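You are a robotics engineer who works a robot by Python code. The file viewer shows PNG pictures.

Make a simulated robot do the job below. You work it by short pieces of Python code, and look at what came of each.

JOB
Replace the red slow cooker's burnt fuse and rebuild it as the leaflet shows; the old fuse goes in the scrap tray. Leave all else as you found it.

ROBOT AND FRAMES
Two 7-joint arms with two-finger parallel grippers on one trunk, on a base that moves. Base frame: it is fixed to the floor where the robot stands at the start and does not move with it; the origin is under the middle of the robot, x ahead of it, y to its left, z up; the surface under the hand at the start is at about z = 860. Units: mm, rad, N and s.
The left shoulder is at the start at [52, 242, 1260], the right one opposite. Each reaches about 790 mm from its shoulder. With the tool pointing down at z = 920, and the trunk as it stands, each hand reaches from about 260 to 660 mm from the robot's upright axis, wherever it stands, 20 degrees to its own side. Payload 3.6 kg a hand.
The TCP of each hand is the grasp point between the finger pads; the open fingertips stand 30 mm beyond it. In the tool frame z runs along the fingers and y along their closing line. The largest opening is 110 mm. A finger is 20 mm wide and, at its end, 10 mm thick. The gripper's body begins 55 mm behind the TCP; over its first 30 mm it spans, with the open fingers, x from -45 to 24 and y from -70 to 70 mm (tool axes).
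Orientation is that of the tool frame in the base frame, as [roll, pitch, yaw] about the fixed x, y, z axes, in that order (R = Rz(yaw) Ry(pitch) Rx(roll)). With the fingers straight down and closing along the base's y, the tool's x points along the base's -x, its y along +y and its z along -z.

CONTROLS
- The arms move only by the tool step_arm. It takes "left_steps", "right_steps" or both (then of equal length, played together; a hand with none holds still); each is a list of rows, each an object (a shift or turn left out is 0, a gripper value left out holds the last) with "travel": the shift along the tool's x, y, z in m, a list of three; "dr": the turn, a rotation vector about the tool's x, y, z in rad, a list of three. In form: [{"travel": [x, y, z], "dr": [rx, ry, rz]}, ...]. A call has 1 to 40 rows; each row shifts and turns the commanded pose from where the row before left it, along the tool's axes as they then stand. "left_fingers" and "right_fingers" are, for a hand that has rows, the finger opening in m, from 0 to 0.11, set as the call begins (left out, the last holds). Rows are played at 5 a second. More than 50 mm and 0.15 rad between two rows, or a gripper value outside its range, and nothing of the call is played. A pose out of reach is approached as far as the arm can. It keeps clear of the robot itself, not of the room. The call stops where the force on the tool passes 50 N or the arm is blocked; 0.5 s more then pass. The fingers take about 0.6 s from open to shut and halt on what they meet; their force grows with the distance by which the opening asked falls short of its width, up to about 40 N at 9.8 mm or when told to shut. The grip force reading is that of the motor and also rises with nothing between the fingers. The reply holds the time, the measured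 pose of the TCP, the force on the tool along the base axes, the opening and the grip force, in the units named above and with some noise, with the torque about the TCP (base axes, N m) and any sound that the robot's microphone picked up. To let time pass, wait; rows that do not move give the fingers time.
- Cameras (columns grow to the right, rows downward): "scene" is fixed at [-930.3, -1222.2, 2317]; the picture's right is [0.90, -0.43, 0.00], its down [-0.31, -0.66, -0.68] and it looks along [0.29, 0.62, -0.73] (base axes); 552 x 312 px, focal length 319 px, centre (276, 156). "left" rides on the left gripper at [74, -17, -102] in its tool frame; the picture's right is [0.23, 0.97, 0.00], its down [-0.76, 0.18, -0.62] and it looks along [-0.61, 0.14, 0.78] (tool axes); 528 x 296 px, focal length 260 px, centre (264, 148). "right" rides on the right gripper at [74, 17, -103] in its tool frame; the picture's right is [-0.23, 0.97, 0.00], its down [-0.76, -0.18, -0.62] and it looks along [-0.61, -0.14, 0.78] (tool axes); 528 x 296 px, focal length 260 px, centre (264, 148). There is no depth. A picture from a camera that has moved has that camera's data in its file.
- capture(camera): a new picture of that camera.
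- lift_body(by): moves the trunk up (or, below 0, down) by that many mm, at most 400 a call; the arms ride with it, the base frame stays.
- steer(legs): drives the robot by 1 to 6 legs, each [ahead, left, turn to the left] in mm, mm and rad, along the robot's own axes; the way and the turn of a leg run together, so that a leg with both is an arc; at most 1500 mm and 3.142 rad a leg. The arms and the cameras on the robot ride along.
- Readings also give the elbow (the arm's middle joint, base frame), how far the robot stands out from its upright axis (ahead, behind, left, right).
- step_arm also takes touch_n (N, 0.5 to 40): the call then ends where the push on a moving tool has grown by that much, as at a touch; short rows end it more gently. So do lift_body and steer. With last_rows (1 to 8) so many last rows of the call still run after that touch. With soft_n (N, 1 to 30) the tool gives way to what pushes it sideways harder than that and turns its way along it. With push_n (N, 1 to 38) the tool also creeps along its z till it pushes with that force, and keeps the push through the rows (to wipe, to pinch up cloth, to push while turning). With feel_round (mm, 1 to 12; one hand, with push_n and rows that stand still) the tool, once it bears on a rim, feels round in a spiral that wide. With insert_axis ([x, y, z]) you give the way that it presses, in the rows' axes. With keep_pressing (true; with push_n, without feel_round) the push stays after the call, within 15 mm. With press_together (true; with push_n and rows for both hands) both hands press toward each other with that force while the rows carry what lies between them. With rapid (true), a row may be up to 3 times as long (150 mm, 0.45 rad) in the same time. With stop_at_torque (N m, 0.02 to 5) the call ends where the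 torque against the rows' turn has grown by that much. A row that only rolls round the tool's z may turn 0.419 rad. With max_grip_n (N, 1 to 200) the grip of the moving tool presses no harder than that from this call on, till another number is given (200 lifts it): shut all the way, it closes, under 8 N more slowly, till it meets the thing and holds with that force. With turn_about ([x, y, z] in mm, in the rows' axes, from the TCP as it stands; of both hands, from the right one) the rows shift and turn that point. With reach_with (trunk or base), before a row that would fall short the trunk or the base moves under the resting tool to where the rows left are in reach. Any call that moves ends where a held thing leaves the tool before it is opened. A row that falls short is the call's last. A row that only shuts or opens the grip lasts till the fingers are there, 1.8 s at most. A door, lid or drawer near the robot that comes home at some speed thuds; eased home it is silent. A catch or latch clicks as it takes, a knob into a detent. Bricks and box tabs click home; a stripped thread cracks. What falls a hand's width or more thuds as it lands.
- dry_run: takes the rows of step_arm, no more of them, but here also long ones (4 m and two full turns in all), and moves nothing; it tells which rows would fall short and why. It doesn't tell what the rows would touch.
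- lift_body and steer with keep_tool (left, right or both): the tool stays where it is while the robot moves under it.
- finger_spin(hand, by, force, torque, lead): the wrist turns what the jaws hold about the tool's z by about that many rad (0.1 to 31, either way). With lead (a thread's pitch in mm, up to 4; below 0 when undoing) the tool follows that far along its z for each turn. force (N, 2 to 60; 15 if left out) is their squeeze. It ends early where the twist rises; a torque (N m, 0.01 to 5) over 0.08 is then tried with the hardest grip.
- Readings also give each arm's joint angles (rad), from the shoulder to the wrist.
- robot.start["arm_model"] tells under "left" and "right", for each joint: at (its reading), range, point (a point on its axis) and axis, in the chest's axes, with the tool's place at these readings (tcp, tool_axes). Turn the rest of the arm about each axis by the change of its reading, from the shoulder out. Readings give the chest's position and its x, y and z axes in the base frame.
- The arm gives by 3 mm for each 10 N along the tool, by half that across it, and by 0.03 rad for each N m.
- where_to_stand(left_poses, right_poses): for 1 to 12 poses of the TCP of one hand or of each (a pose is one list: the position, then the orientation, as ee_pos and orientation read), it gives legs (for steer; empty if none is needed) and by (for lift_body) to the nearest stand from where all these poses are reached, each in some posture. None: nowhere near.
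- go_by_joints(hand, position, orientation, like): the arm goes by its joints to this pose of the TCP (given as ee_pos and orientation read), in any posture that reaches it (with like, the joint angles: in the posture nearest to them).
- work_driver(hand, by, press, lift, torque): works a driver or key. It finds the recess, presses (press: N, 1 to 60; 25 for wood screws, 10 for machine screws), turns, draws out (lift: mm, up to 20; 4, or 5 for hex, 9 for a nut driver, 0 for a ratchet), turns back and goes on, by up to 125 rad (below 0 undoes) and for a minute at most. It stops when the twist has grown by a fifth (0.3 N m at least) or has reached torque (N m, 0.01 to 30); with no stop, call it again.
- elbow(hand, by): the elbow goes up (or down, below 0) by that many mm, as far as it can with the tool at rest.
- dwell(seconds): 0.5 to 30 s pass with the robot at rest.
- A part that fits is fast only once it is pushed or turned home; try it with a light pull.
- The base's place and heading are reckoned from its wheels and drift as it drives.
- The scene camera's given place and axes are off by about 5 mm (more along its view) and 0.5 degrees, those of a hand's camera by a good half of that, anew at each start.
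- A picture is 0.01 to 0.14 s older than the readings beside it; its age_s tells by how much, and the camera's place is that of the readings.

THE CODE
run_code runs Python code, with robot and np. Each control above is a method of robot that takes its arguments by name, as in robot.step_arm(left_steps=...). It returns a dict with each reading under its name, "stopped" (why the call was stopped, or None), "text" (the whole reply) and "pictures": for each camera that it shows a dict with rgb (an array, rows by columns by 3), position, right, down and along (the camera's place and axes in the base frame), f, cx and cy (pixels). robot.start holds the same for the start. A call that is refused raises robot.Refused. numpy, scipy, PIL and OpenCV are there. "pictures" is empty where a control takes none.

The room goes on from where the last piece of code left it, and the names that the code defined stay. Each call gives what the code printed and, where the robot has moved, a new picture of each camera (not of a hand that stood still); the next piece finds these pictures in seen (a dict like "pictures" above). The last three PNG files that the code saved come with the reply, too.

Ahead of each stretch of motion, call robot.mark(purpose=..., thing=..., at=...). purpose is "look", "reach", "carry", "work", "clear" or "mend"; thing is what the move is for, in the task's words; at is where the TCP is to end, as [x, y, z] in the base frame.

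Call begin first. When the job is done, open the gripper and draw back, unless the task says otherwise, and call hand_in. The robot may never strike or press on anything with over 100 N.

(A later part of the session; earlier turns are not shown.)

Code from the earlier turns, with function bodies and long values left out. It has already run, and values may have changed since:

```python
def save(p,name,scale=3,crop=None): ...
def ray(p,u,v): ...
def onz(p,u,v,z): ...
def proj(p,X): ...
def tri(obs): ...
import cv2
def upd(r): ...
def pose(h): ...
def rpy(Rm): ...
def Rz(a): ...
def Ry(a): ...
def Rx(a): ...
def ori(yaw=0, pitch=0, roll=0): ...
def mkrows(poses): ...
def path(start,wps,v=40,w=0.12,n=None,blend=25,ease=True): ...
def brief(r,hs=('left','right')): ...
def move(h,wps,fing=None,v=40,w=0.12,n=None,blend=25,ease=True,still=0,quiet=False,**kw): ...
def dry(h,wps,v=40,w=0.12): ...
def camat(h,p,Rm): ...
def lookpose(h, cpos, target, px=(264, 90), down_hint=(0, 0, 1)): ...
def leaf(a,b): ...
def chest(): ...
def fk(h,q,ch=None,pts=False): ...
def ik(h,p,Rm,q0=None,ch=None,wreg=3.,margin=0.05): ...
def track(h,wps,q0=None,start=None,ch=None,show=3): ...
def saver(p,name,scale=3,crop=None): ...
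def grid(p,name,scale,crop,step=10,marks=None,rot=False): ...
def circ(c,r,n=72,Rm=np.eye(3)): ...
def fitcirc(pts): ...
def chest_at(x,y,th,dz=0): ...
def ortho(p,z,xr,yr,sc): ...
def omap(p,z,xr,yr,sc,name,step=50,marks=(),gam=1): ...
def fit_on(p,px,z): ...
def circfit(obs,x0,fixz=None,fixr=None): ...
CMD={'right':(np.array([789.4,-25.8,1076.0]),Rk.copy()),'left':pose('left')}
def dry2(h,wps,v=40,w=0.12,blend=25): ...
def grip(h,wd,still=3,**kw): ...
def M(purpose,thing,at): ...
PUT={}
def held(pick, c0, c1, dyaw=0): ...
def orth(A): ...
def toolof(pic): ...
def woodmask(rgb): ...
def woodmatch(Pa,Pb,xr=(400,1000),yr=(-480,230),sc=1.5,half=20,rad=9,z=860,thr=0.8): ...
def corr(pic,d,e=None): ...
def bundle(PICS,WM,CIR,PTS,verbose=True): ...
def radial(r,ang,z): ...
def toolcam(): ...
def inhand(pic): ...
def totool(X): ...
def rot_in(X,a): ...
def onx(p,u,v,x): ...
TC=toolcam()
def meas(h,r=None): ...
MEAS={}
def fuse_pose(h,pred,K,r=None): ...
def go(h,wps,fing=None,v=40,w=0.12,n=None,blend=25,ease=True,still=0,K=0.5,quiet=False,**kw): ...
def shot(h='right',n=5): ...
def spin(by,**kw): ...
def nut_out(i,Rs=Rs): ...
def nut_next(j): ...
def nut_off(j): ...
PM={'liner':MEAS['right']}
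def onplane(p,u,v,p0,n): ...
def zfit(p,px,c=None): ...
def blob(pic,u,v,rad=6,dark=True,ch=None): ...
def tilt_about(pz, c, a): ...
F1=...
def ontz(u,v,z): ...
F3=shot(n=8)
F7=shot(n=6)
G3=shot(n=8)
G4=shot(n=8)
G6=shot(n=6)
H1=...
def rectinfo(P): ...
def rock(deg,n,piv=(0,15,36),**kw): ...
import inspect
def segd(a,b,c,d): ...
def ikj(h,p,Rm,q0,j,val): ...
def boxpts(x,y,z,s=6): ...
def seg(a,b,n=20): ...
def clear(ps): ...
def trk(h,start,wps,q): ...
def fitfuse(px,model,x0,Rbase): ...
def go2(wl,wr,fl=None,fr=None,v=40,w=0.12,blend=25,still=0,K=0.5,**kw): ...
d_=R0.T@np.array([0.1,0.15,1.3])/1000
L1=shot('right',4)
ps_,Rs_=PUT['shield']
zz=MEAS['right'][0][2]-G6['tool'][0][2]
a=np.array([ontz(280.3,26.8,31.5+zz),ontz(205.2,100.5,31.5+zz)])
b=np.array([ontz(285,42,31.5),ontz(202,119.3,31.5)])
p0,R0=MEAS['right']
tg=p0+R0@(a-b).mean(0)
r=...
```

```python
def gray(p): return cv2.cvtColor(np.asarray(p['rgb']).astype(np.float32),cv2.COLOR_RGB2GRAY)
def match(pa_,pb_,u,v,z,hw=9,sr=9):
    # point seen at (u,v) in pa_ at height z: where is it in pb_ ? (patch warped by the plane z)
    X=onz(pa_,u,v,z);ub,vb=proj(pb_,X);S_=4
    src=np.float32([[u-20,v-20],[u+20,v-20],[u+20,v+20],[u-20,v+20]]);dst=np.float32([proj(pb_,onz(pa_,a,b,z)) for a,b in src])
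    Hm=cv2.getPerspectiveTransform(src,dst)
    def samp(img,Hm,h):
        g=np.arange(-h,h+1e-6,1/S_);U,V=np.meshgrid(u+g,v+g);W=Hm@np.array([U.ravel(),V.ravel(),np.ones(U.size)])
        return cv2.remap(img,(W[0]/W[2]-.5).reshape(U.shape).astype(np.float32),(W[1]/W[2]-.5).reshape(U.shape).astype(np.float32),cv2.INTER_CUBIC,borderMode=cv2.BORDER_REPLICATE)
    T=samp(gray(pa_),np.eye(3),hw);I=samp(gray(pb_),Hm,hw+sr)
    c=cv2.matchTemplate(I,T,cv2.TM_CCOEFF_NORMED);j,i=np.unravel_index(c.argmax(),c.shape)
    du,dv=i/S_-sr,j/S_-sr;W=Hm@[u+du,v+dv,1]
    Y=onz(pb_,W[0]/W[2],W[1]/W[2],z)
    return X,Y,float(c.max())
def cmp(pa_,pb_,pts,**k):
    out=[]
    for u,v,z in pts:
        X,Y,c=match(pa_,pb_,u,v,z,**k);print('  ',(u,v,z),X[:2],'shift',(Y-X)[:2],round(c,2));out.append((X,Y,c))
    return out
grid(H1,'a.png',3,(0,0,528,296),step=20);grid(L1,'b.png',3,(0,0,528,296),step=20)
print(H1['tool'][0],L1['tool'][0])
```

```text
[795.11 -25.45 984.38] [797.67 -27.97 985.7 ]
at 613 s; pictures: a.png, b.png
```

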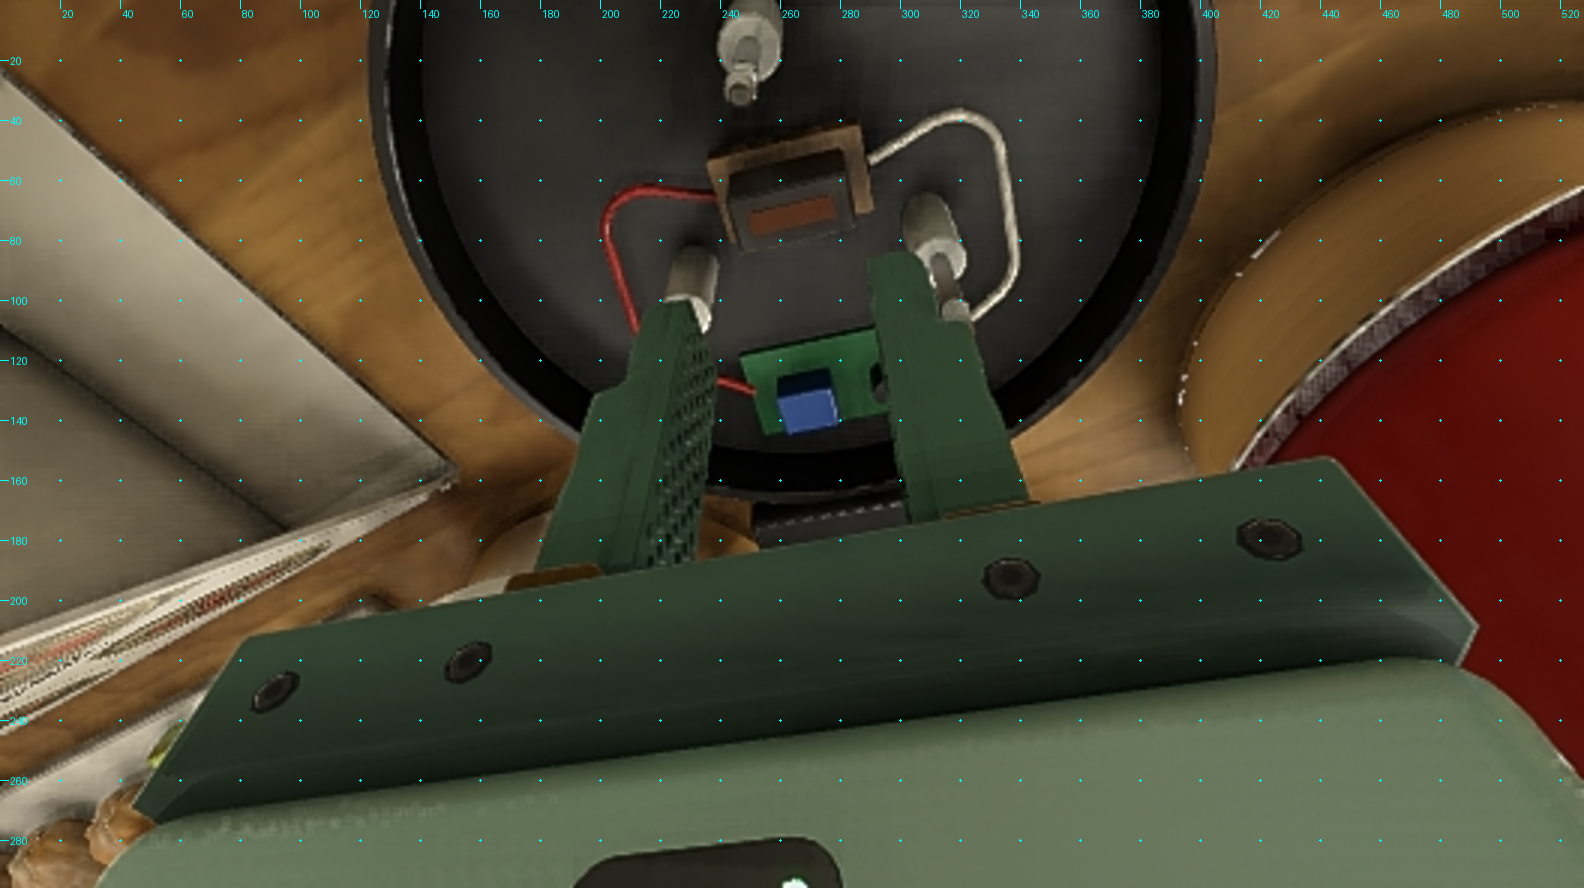

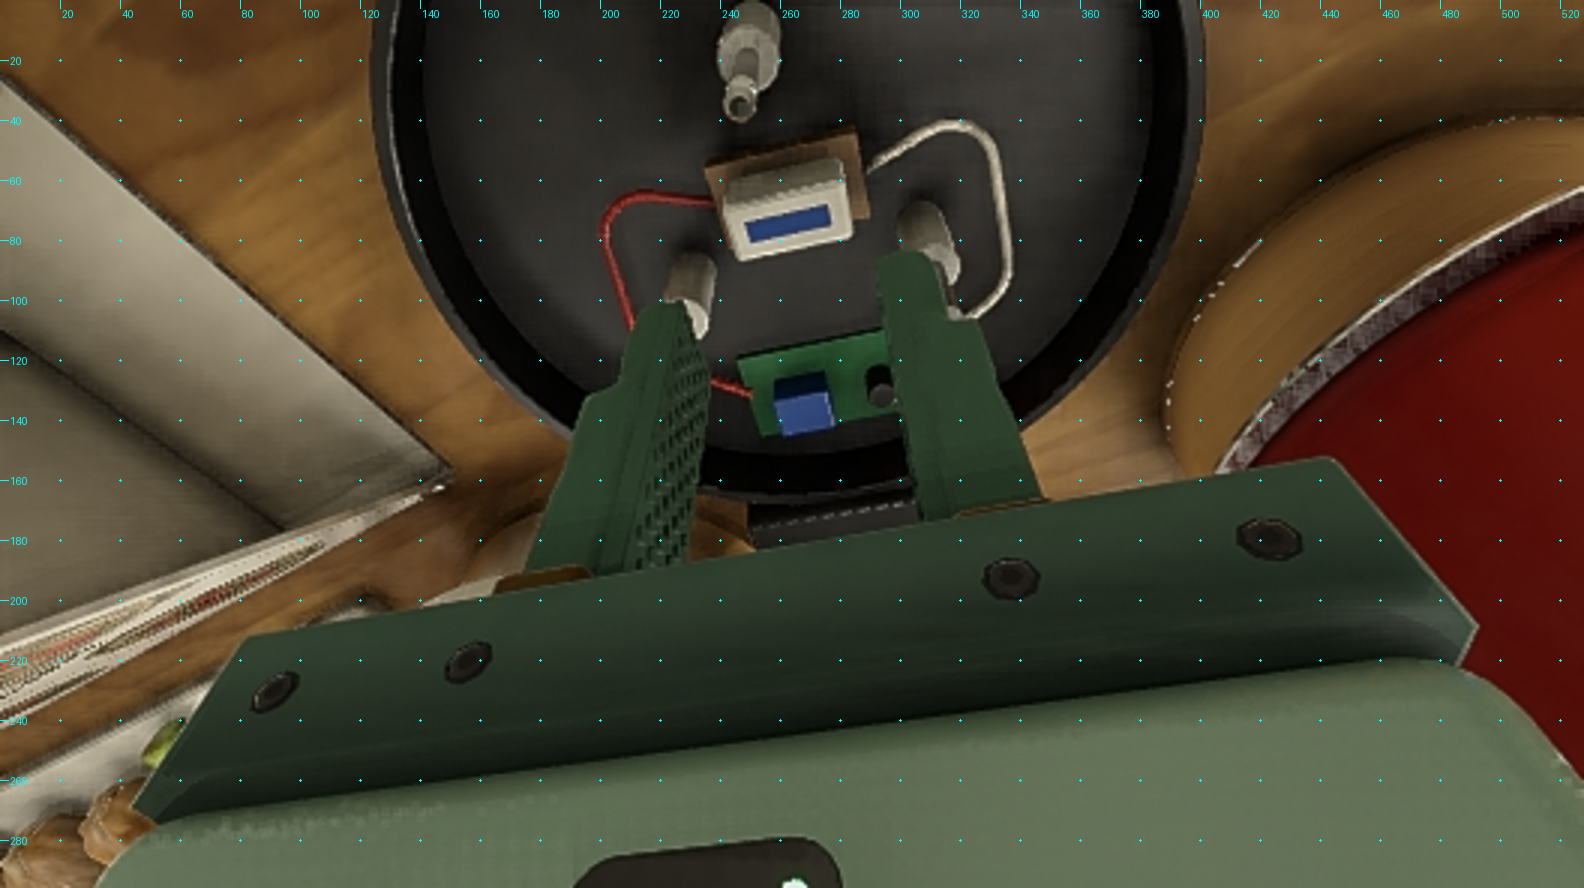

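```python
print('static');cmp(H1,L1,[(150,158,861),(95,175,861),(70,20,860),(85,15,860),(415,88,870),(395,130,870),(500,36,865)])
print('base');cmp(H1,L1,[(246,31,941),(250,14,903),(318,40,878),(205,66,878),(268,135,885),(285,45,882),(238,54,882),(250,120,873),(310,70,880)],hw=7)
```

```text
static
   (150, 158, 861) [744.25 145.66] shift [0.68 0.54] 0.86
   (95, 175, 861) [751.56 225.72] shift [-0.05  0.9 ] 0.99
   (70, 20, 860) [888.99 106.16] shift [0.62 0.43] 1.0
   (85, 15, 860) [886.39  91.96] shift [0.53 0.25] 1.0
   (415, 88, 870) [ 711.4  -139.97] shift [0.52 1.69] 0.95
   (395, 130, 870) [ 671.01 -116.46] shift [0.75 0.14] 0.84
   (500, 36, 865) [ 726.93 -210.34] shift [0.8  1.68] 0.98
base
   (246, 31, 941) [835.28 -34.28] shift [-0.01 -0.92] 0.87
   (250, 14, 903) [836.12 -35.25] shift [-0.09 -0.88] 0.94
   (318, 40, 878) [792.77 -72.13] shift [ 0.11 -0.65] 0.97
   (205, 66, 878) [813.3   20.39] shift [ 0.  -1.5] 0.82
   (268, 135, 885) [730.74   0.2 ] shift [ 0.13 -1.13] 1.0
   (285, 45, 882) [801.57 -47.3 ] shift [ 0.11 -1.1 ] 0.8
   (238, 54, 882) [811.22 -10.51] shift [ 0.09 -0.74] 0.91
   (250, 120, 873) [747.08  12.15] shift [ 0.2  -0.94] 0.99
   (310, 70, 880) [773.12 -58.37] shift [ 0.35 -0.78] 0.97
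at 613 s; pictures: none, as the robot has not moved
```

```python
BS=np.array([-0.5,-1.5,0])
tg=np.array([798.0,-26.4,983.5]);p0,R0=CMD['right']
M('carry','heat shield onto the studs',tg-[0,0,44])
r=go('right',[(p0+[0,0,30],Rs_),(np.array([tg[0],tg[1],1008]),Rs_),(tg+[0,0,10],Rs_)],v=30,blend=14,K=0.7,quiet=True)
r=go('right',[(tg,Rs_)],v=5,still=2)
L4=shot('right',5);grid(L4,'a.png',3,(0,0,528,296),step=20)
cmp(G4,L4,[(83,97,861),(40,100,861),(430,45,872),(470,62,872),(495,110,877),(450,175,877),(98,203,935),(30,140,870)])
grid(L4,'b.png',12,(265,22,305,62),step=5);grid(G4,'c.png',12,(265,22,305,62),step=5)
```

```text
t 616.7 stopped: None
  right [797.7, -26.6, 982.9] [3.135, -0.001, 0.317] F [-0.5, 0.3, -2.8] M [-0.01, 0.01, -0.03] w 16.8 g 39.8
   right joints allow a turn about the tool's z of: [3.142, -3.142]
   meas [798.09 -27.02 982.94] off cmd [ 0.09 -0.62 -0.56] [-0.2   0.09 -0.08]
   (83, 97, 861) [744.41 145.38] shift [ 0.63 -1.15] 0.92
   (40, 100, 861) [737.61 188.31] shift [ 1.09 -6.55] 0.85
   (430, 45, 872) [ 822.46 -161.27] shift [ 0.54 -1.65] 0.99
   (470, 62, 872) [ 811.75 -202.13] shift [ 0.49 -3.29] 0.93
   (495, 110, 877) [ 771.48 -247.67] shift [-0.4  -1.76] 1.0
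   (450, 175, 877) [ 686.65 -249.61] shift [ 0.85 -0.73] 0.99
   (98, 203, 935) [677.89 115.27] shift [-0.27 -1.03] 0.95
   (30, 140, 870) [693.65 211.22] shift [ 0.74 -1.08] 0.98
at 617 s; pictures: scene, right, a.png, b.png, c.png
```

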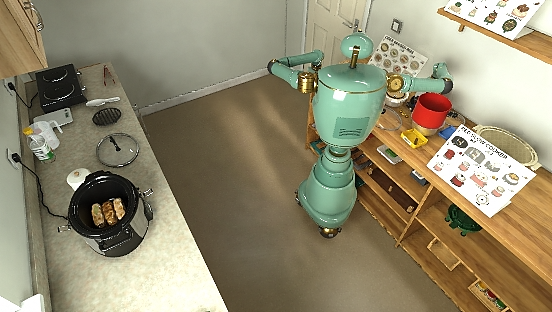

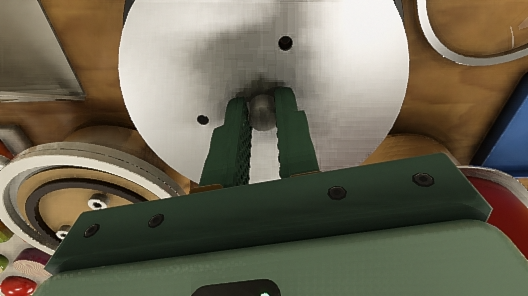

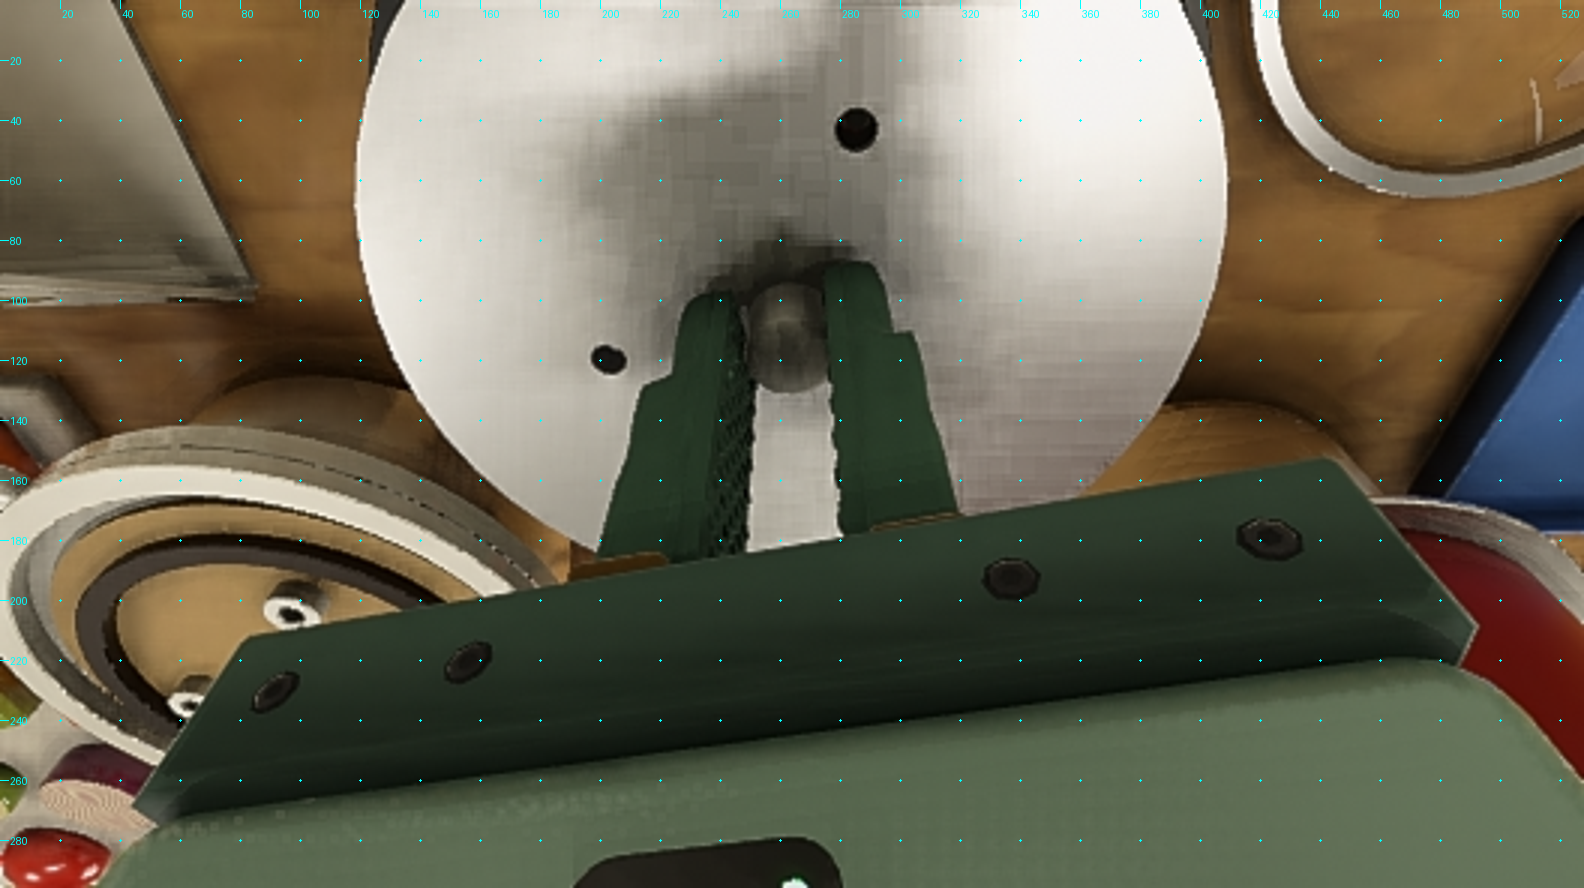

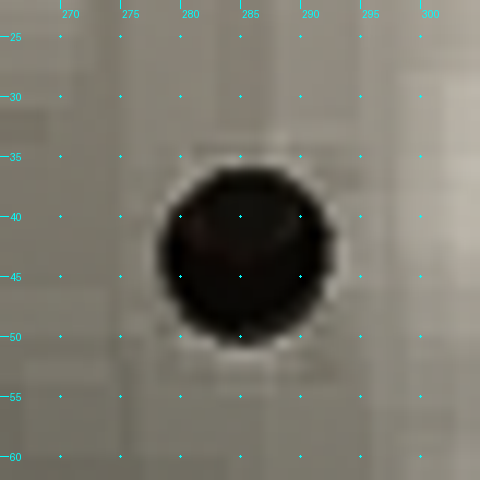

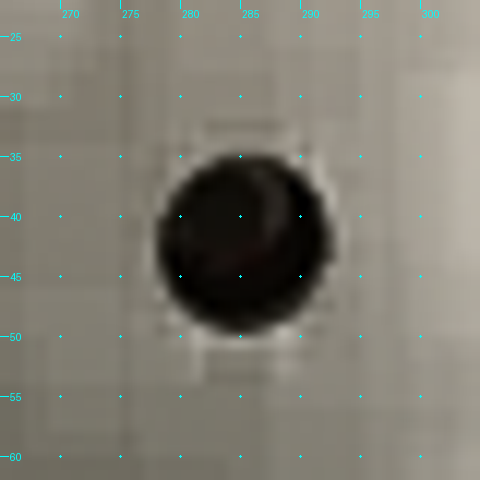

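```python
def bright(p,g=0.45,gain=1.0):
    q=dict(p);q['rgb']=np.clip(255*(np.asarray(p['rgb']).astype(float)/255*gain)**g,0,255);return q
for nm,pic,uv in (('L4',L4,(285.4,43.3)),('G4',G4,(285.2,42.2))):
    hp=ontz(*uv,31.5);zt=pic['tool'][0][2]-941.2;st_=np.array([hp[0],hp[1],zt]);print(nm,hp,proj(TC,st_))
    W=pic['tool'][0]+pic['tool'][1]@st_
    ring=np.array([W+[2.2*np.cos(t),2.2*np.sin(t),0] for t in np.linspace(0,6.28,16)])
    grid(bright(pic,0.6,5),nm+'.png',22,(270,28,300,56),step=5,marks=[W,ring])
```

```text
L4 [33.22 20.03 31.5 ] [284.2   37.63]
G4 [33.79 20.03 31.5 ] [284.    36.52]
at 617 s; pictures: L4.png, G4.png
```

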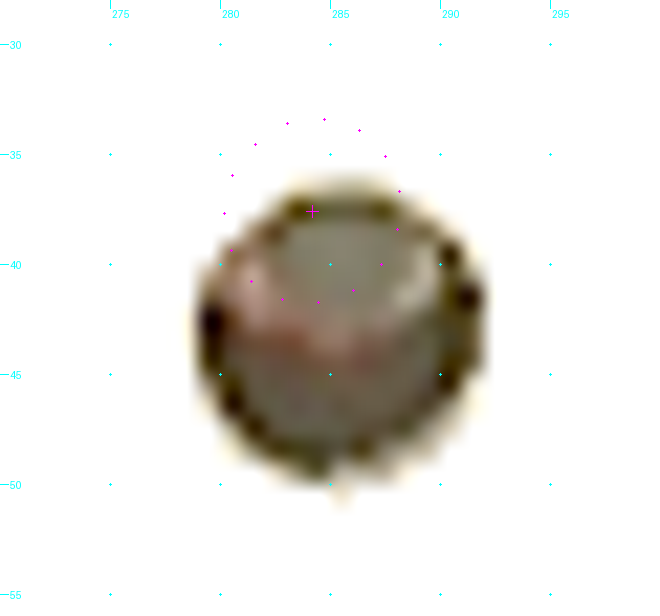

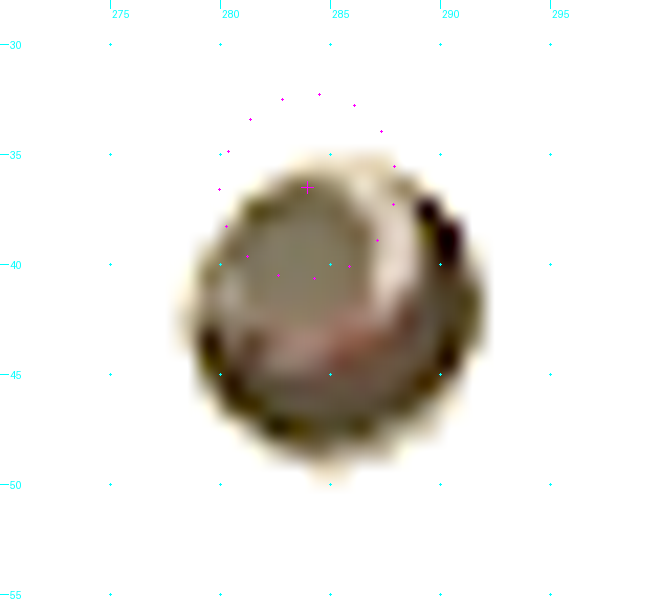

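```python
p0,R0=MEAS['right'];CMD['right']=MEAS['right']
sh=R0@np.array([-0.6,0.5,0]);tg=np.array([p0[0]+sh[0],p0[1]+sh[1],938.3])
r=go('right',[(np.r_[tg[:2],979],R0),(tg,R0)],v=3.5,blend=0,ease=False,touch_n=4)
L5=shot('right',3);grid(L5,'a.png',5,(160,20,340,160),step=10)
```

```text
t 620.0 stopped: stopped in row 13 (right hand): the force on the tool changed by as much as was asked; the commanded pose now lies on the row's line, as far along as the tool got
  right [797.5, -25.5, 942.0] [3.135, 0.001, 0.317] F [0.1, -0.8, -1.4] M [-0.02, -0.01, -0.03] w 16.8 g 40.0
   right joints allow a turn about the tool's z of: [3.142, -3.142] | stopped in row 13 (right hand): the force on the tool changed by as much as was asked; the commanded pose now lies on the row's line, as far along as the tool got
   meas [797.5  -25.76 941.25] off cmd [-0.18  1.93  2.95] [ 0.03 -0.1   0.06]
at 620 s; pictures: scene, right, a.png
```

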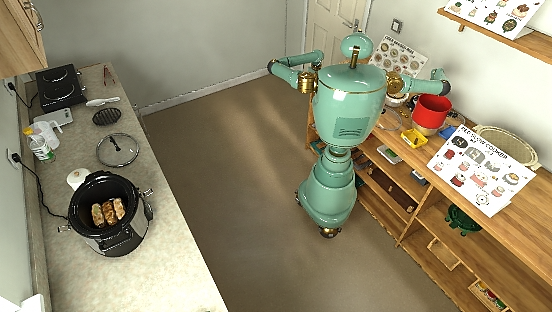

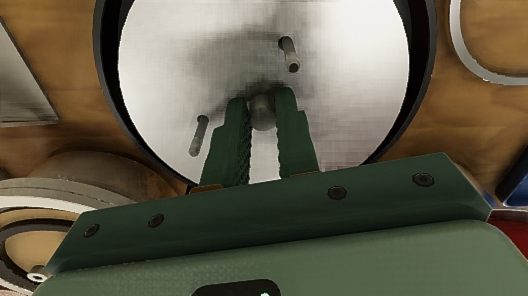

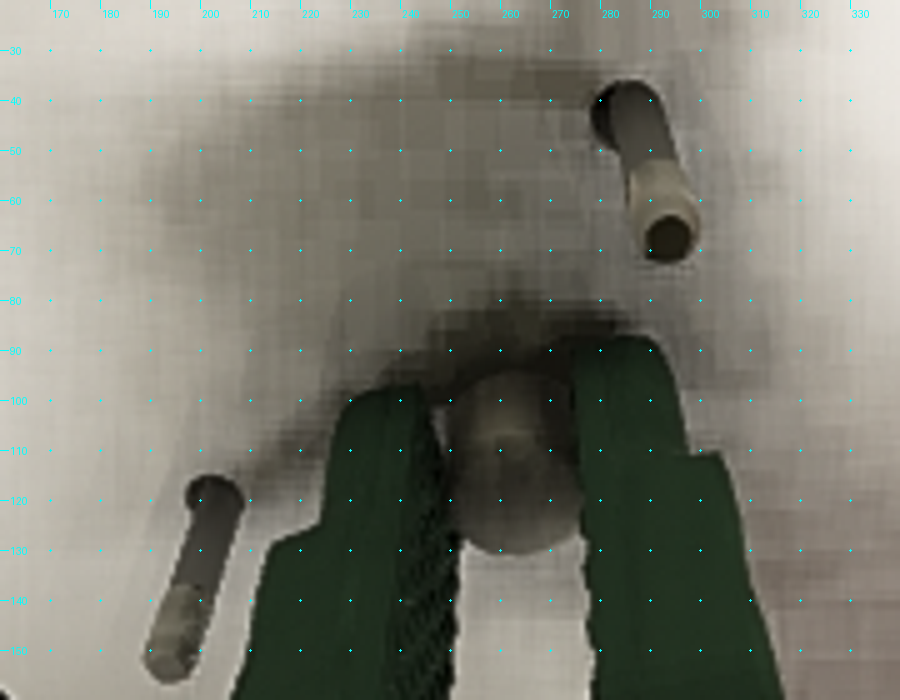

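```python
p0,R0=CMD['right']
r=go('right',[(p0+[0,-0.6,-1.2],R0)],n=1,still=1,quiet=True);print(r['right_contact_force'],MEAS['right'][0])
p0,R0=CMD['right']
M('clear','heat shield',p0+[0,0,50])
r=grip('right',30,still=3,quiet=True)
r=go('right',[(p0+[0,0,50],R0)],v=22,quiet=True,K=0.7)
L6=shot('right',4)
ph_,Rh_=PUT['heater']
if not r['bad']:
    M('reach','heater plate',ph_)
    r=go('right',[(p0+[-30,35,65],Rh_),(ph_+[15,-18,45],Rh_),(ph_+[0,0,20],Rh_)],fing=42,v=35,blend=20,still=2,K=0.7)
    L7=shot('right',4)
    grid(L6,'a.png',3,(0,0,528,296),step=20)
    grid(L7,'b.png',3,(0,0,528,296),step=20)
    grid(F7,'c.png',3,(0,0,528,296),step=20)
    print(F7['tool'][0],[ (n_,globals()[n_]['tool'][0]) for n_ in ('F1','F2','F3','F4','F5','F6')])
```

```text
[-1.1, -0.7, 3.4] [798.03 -26.15 941.23]
t 625.6 stopped: None
  right [623.0, 170.4, 982.0] [3.14, -0.001, 0.315] F [-0.5, -0.8, -0.2] M [0.01, 0.0, 0.03] w 41.7 g 0.0
   right joints allow a turn about the tool's z of: [1.92, -4.014]
   meas [623.16 170.08 981.7 ] off cmd [-1.9   1.63 -0.74] [-0.18 -0.03 -0.01]
[624.54 168.   962.07] [('F1', array([783.34,  24.04, 986.61])), ('F2', array([779.66,  20.83, 949.76])), ('F3', array([781.33,  20.03, 950.14])), ('F4', array([780.93,  20.33, 961.49])), ('F5', array([625.93, 168.16, 975.64])), ('F6', array([625.05, 168.44, 962.44]))]
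at 626 s; pictures: scene, right, a.png, b.png, c.png
```

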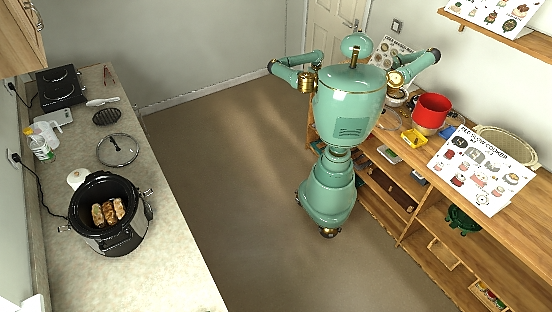

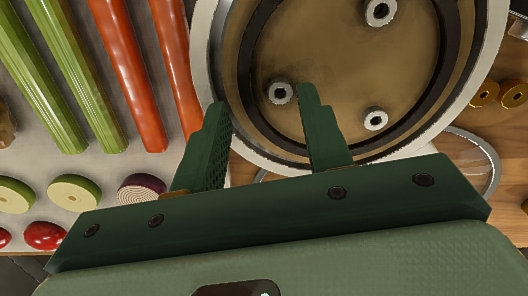

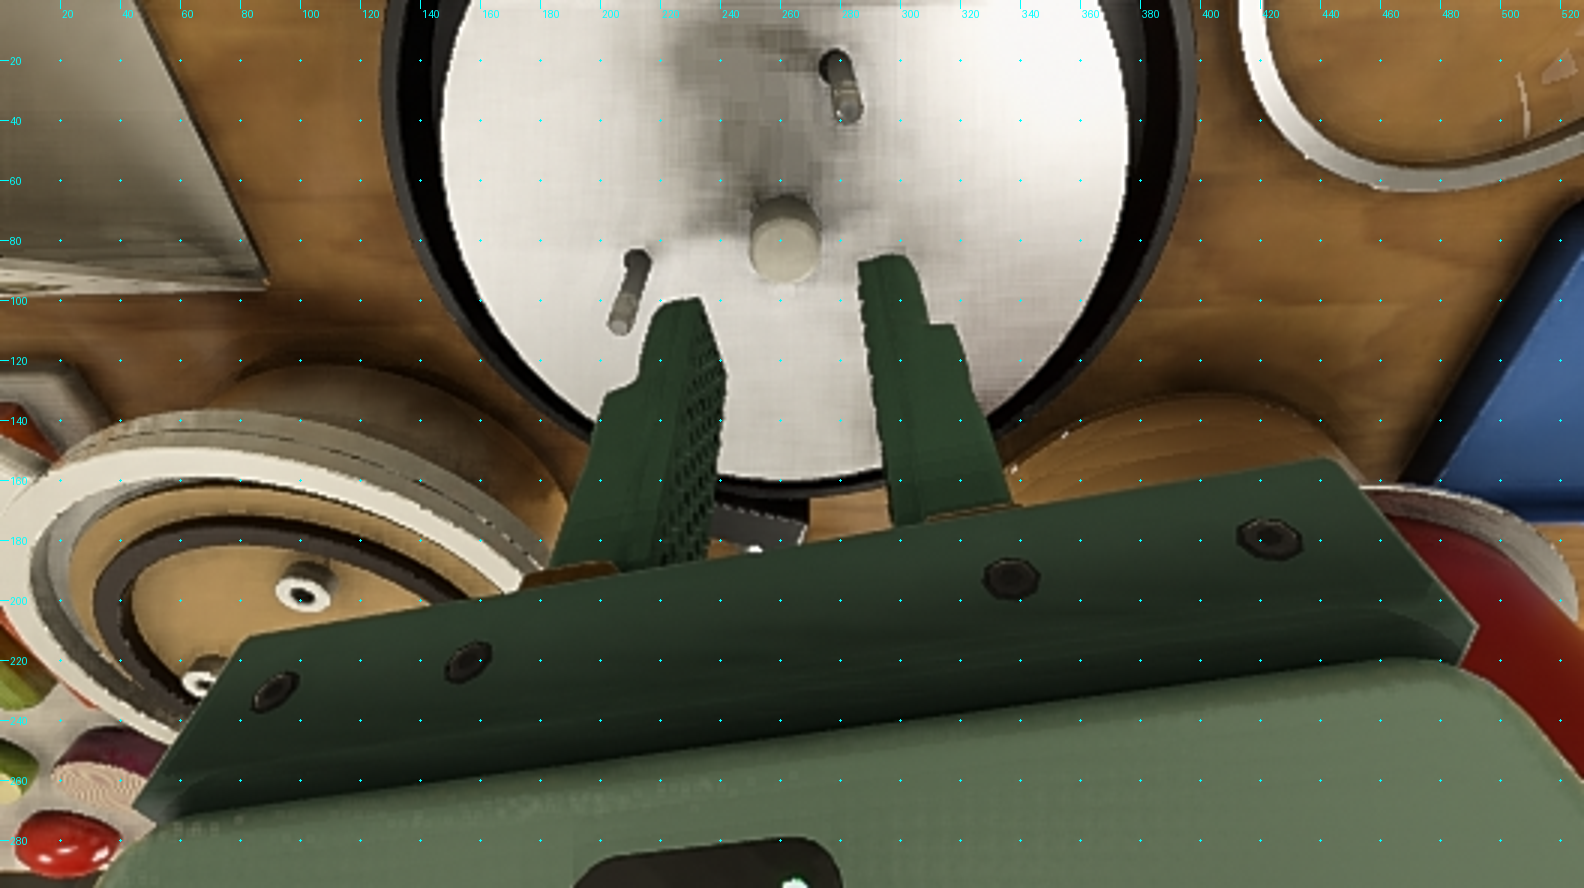

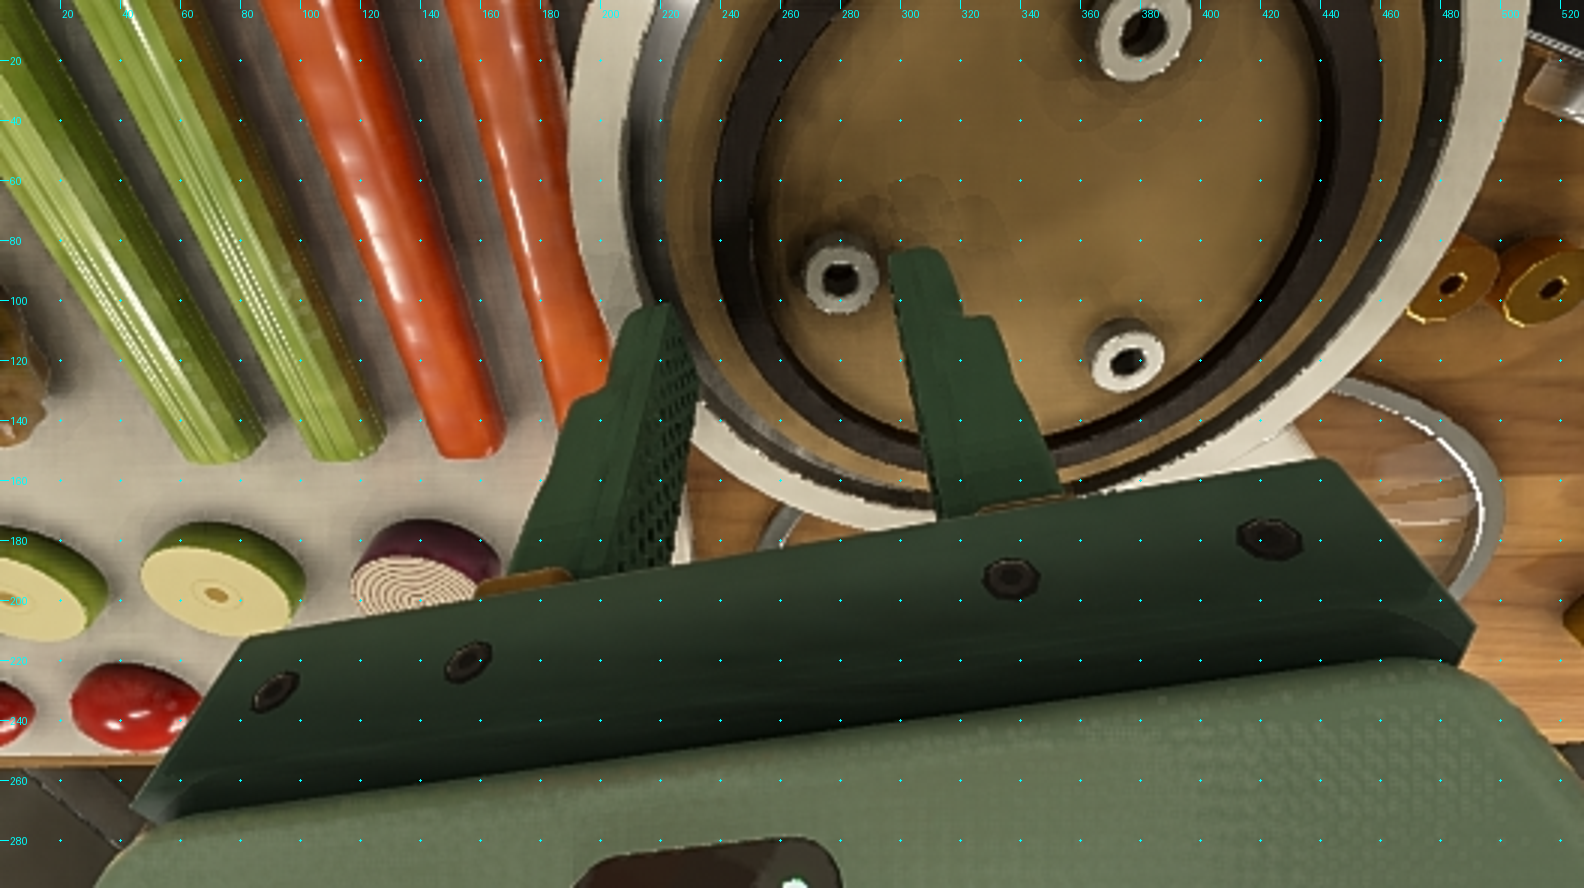

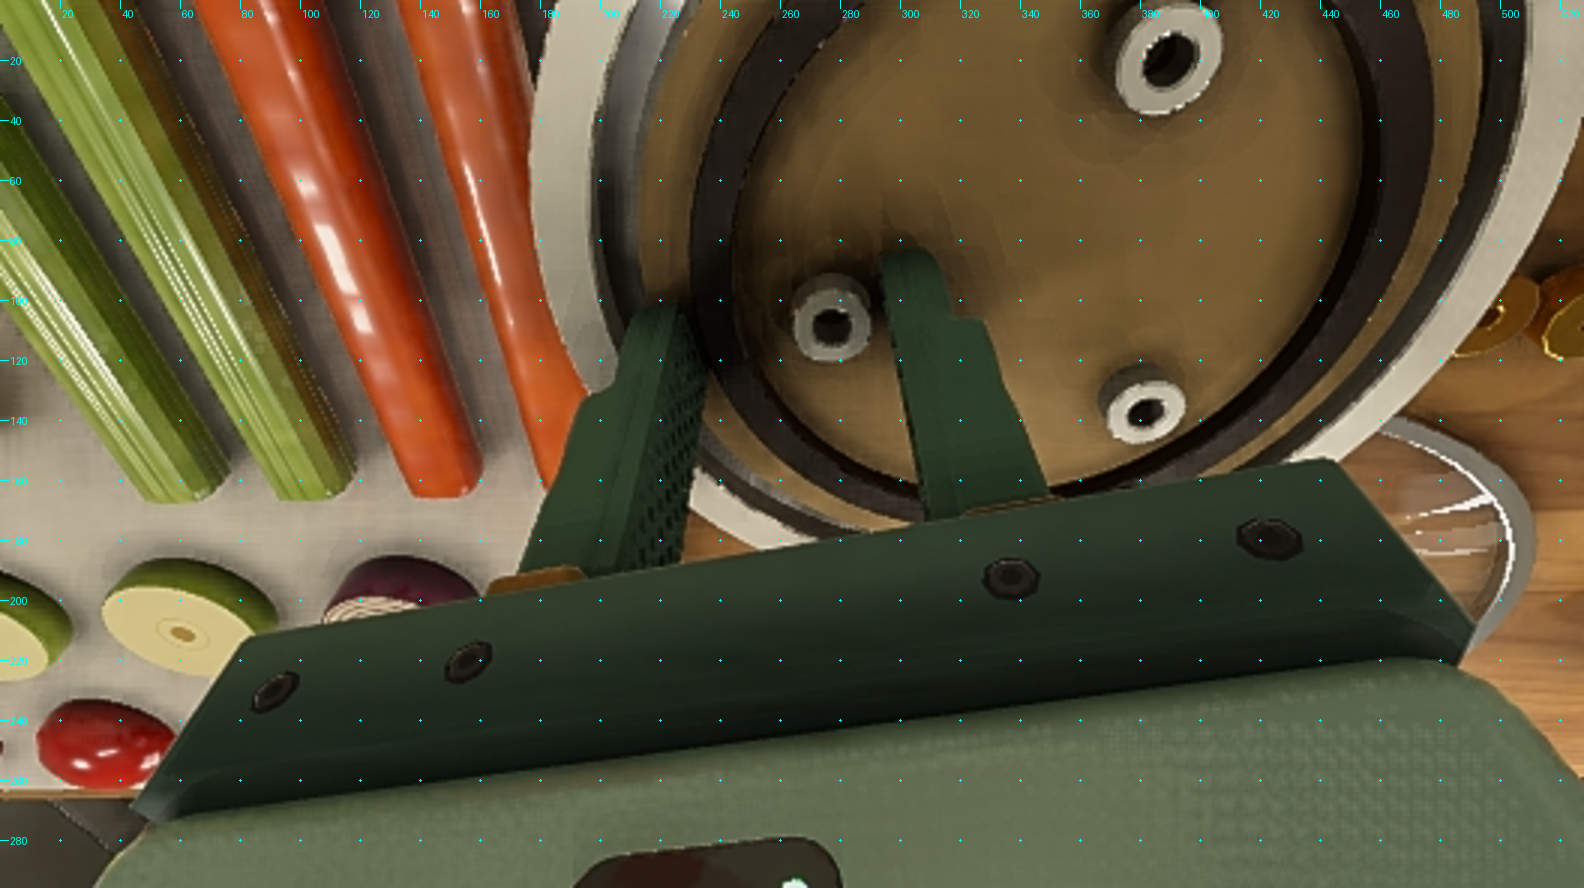

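```python
o=cmp(F7,L7,[(277.3,108.3,937.5),(389.5,19.5,937.5),(381.7,137,937.5)],hw=11)
sh=np.mean([(Y-X) for X,Y,c in o],0)
tg=F7['tool'][0]+sh;tg[2]=962.9;print(tg)
# depth check from the spacing of the bushes
A_=np.array([X for X,Y,c in o]);B_=np.array([Y for X,Y,c in o]);print([np.linalg.norm(A_[i]-A_[i-1]) for i in range(3)],[np.linalg.norm(B_[i]-B_[i-1]) for i in range(3)])
CMD['right']=MEAS['right']
r=go('right',[(tg+[0,0,10],Rh_),(tg,Rh_)],v=4,blend=3,touch_n=3,still=1)
L8=shot('right',4);cmp(F7,L8,[(277.3,108.3,937.5),(389.5,19.5,937.5),(381.7,137,937.5)],hw=11)
grid(L8,'b.png',3,(0,0,528,296),step=20)
```

```text
(277.3, 108.3, 937.5) [627.74 159.75] shift [-0.95 -0.55] 0.92
   (389.5, 19.5, 937.5) [679.11 112.88] shift [-0.91 -0.72] 0.96
   (381.7, 137, 937.5) [612.86  91.93] shift [-1.11 -0.74] 0.97
[623.55 167.33 962.9 ]
[np.float64(69.42685127902018), np.float64(69.53679082371849), np.float64(69.4788363590117)] [np.float64(69.64496401473305), np.float64(69.68035420588157), np.float64(69.67220845088237)]
t 627.4 stopped: None
  right [626.0, 166.4, 965.0] [-3.141, -0.001, 0.315] F [1.0, 1.1, -0.5] M [0.03, 0.0, 0.0] w 41.7 g 0.1
   right joints allow a turn about the tool's z of: [1.92, -4.014]
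   meas [625.45 167.2  964.19] off cmd [ 1.9  -0.14  1.29] [-0.09 -0.06 -0.06]
   (277.3, 108.3, 937.5) [627.74 159.75] shift [0.33 0.04] 0.88
   (389.5, 19.5, 937.5) [679.11 112.88] shift [ 0.45 -0.19] 0.98
   (381.7, 137, 937.5) [612.86  91.93] shift [ 0.01 -0.16] 0.97
at 627 s; pictures: scene, right, b.png
```

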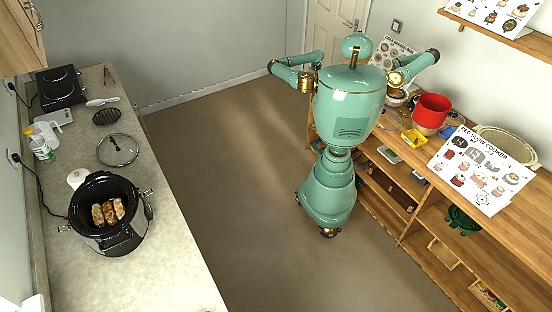

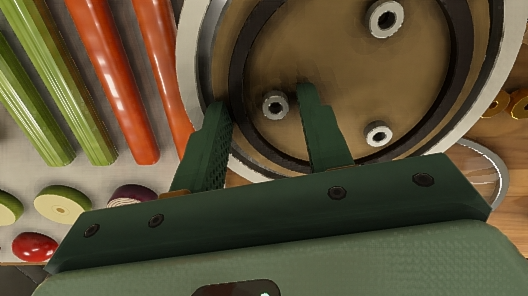

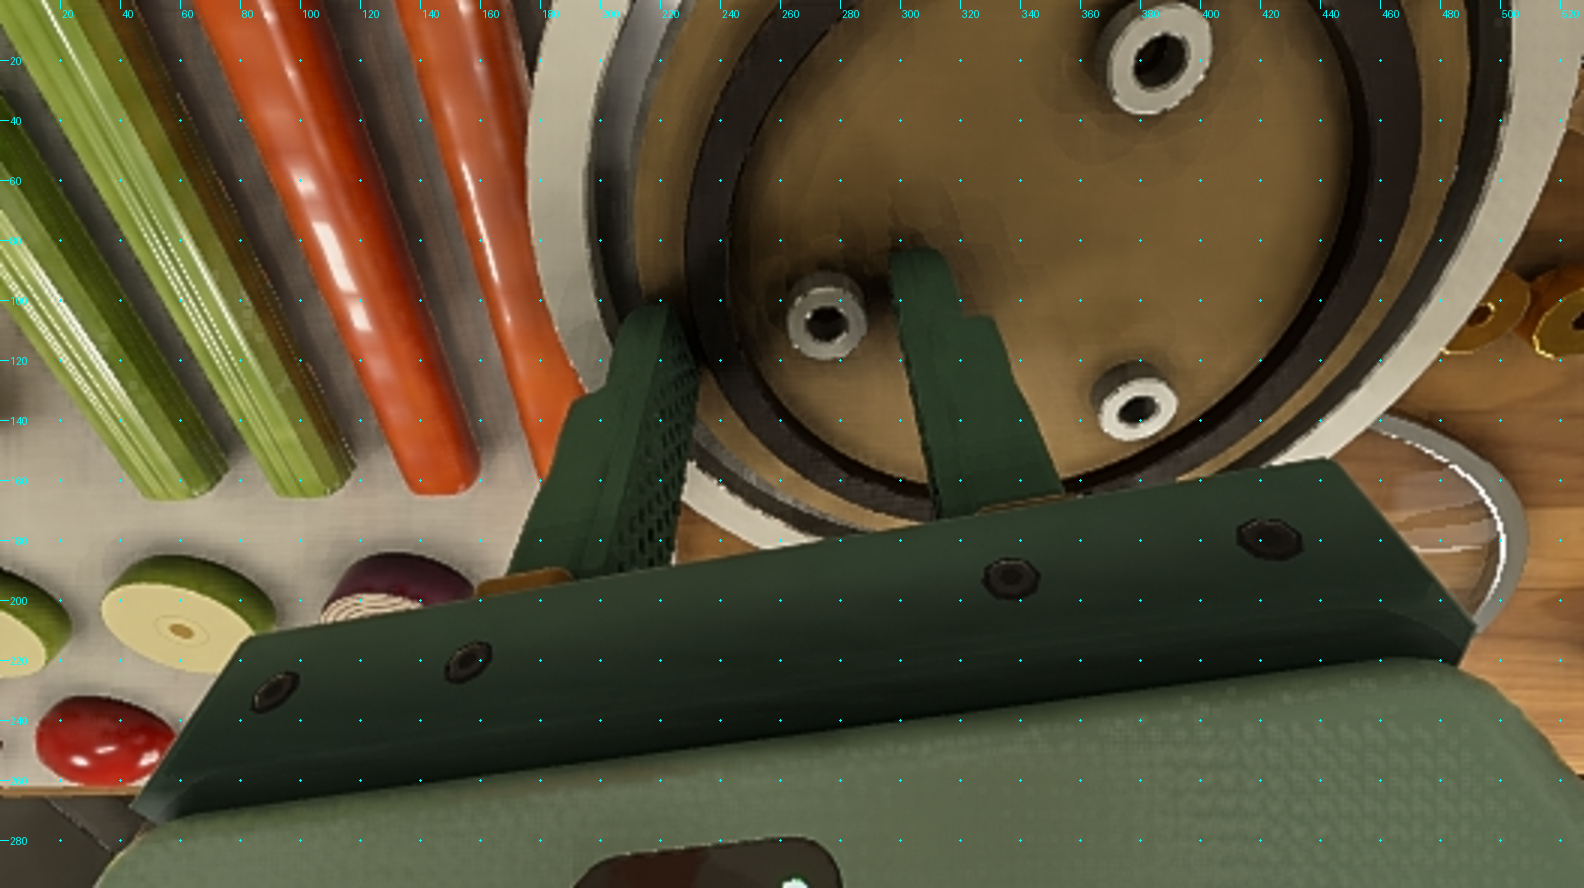

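```python
CMD['right']=MEAS['right']
tg=F7['tool'][0]+[0.27,-0.1,0]
r=go('right',[(tg,Rh_)],n=2,ease=False,touch_n=2.5,still=1)
r=grip('right',0,still=5,max_grip_n=200)
L9=shot('right',4);cmp(F3,L9,[(277.6,109.5,925.5),(389.5,21,925.5),(381.7,138,925.5)][:0],hw=11)
grid(L9,'a.png',4,(200,0,450,180),step=10);grid(F3,'b.png',4,(200,0,450,180),step=10)
```

```text
t 628.6 stopped: stopped in row 3 (right hand): the force on the tool changed by as much as was asked; the commanded pose now lies on the row's line, as far along as the tool got
  right [624.3, 167.8, 962.0] [-3.141, -0.001, 0.317] F [-0.5, 0.4, 1.3] M [0.03, 0.04, 0.02] w 41.7 g 0.0
   right joints allow a turn about the tool's z of: [1.92, -4.014] | stopped in row 3 (right hand): the force on the tool changed by as much as was asked; the commanded pose now lies on the row's line, as far along as the tool got
   meas [625.16 167.44 962.41] off cmd [ 0.35 -0.46  0.34] [-0.13 -0.04 -0.12]
t 630.0 stopped: None
  right [624.1, 167.3, 962.4] [-3.139, -0.001, 0.319] F [-1.5, -1.3, 1.0] M [0.01, -0.01, 0.0] w 32.1 g 40.1
   right joints allow a turn about the tool's z of: [1.92, -4.014]
   meas [624.39 167.33 962.1 ] off cmd [-0.77 -0.11 -0.31] [ 0.15 -0.01 -0.06]
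at 630 s; pictures: scene, right, a.png, b.png
```

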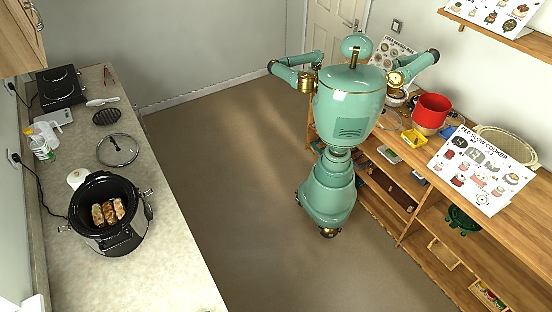

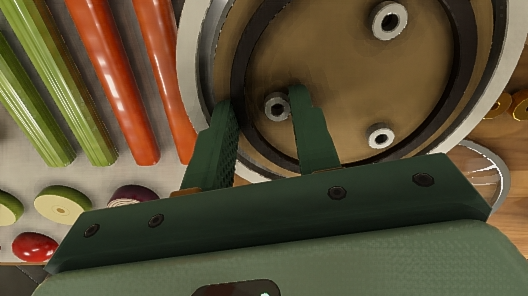

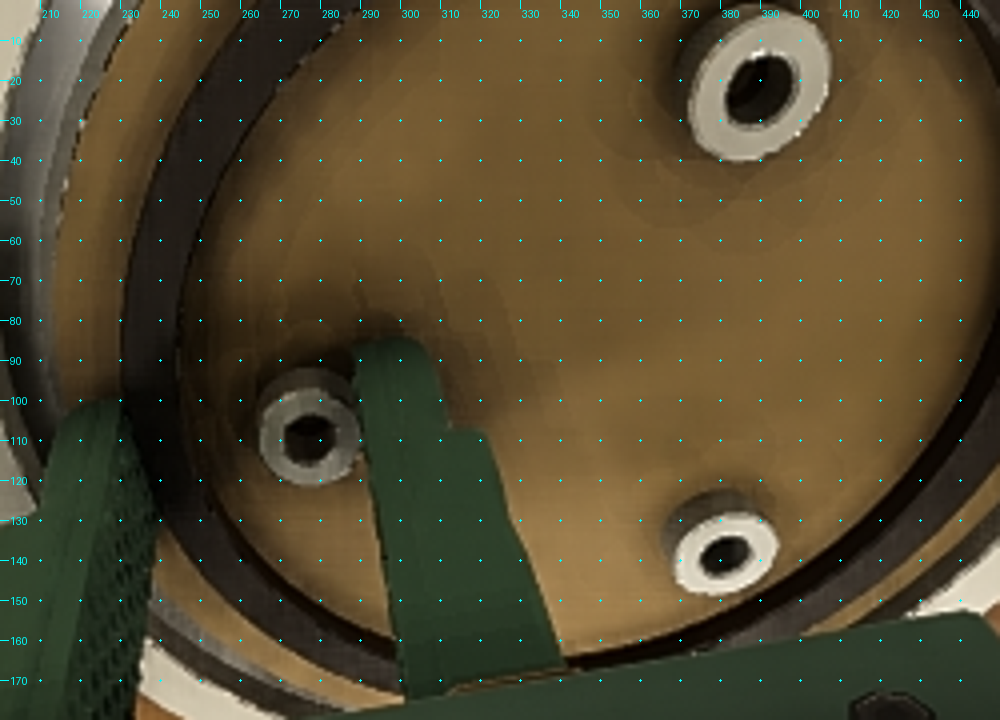

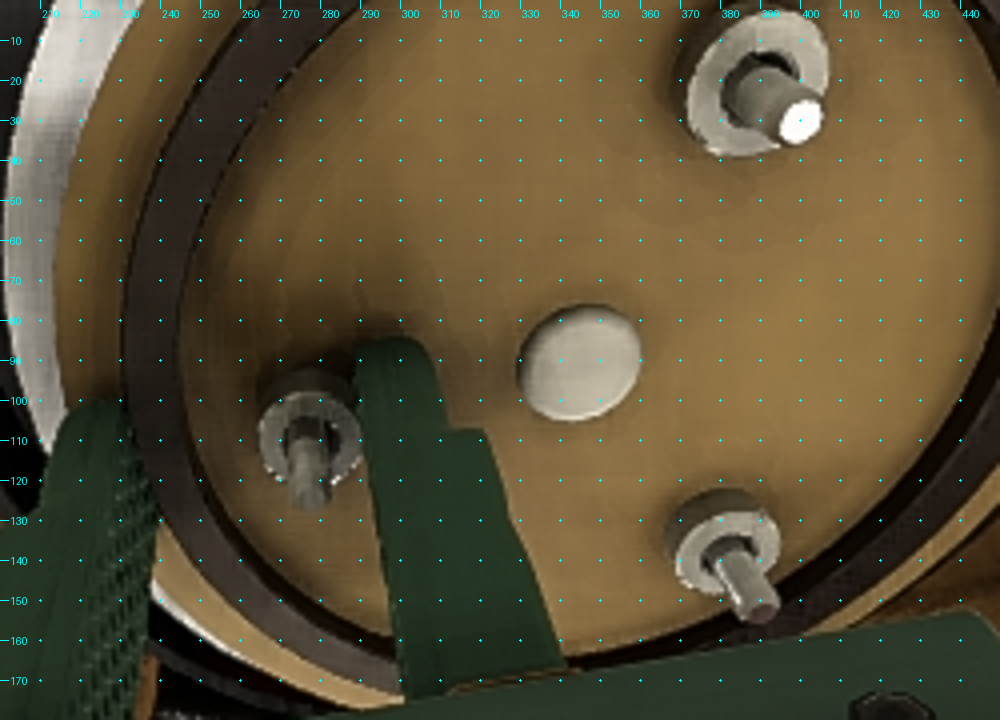

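```python
p0,R0=CMD['right']
tg=np.array([781.33-0.5,20.03-1.3,988.5])
M('carry','heater plate onto the studs',tg-[0,0,38])
r=go('right',[(p0+[0,0,12],Rh_)],v=6,quiet=True);print(r['right_contact_force'],r['right_grip_width'])
if not r['bad']:
    r=go('right',[(p0+[0,0,50],Rh_),(np.array([tg[0],tg[1],1014]),Rh_),(tg+[0,0,10],Rh_)],v=28,blend=14,K=0.7,quiet=True)
    r=go('right',[(tg,Rh_)],v=5,still=2)
    L10=shot('right',5);grid(L10,'a.png',3,(0,0,528,296),step=20);grid(F1,'b.png',3,(0,0,528,296),step=20)
```

```text
[-0.4, -1.0, -2.6] 32.1
t 635.3 stopped: None
  right [784.4, 19.4, 987.7] [-3.141, 0.001, 0.31] F [0.2, -0.2, -2.0] M [0.12, 0.05, 0.0] w 32.1 g 40.0
   right joints allow a turn about the tool's z of: [2.618, -3.316]
   meas [783.22  18.78 987.87] off cmd [ 2.39  0.05 -0.63] [-0.12 -0.1   0.26]
at 635 s; pictures: scene, right, a.png, b.png
```

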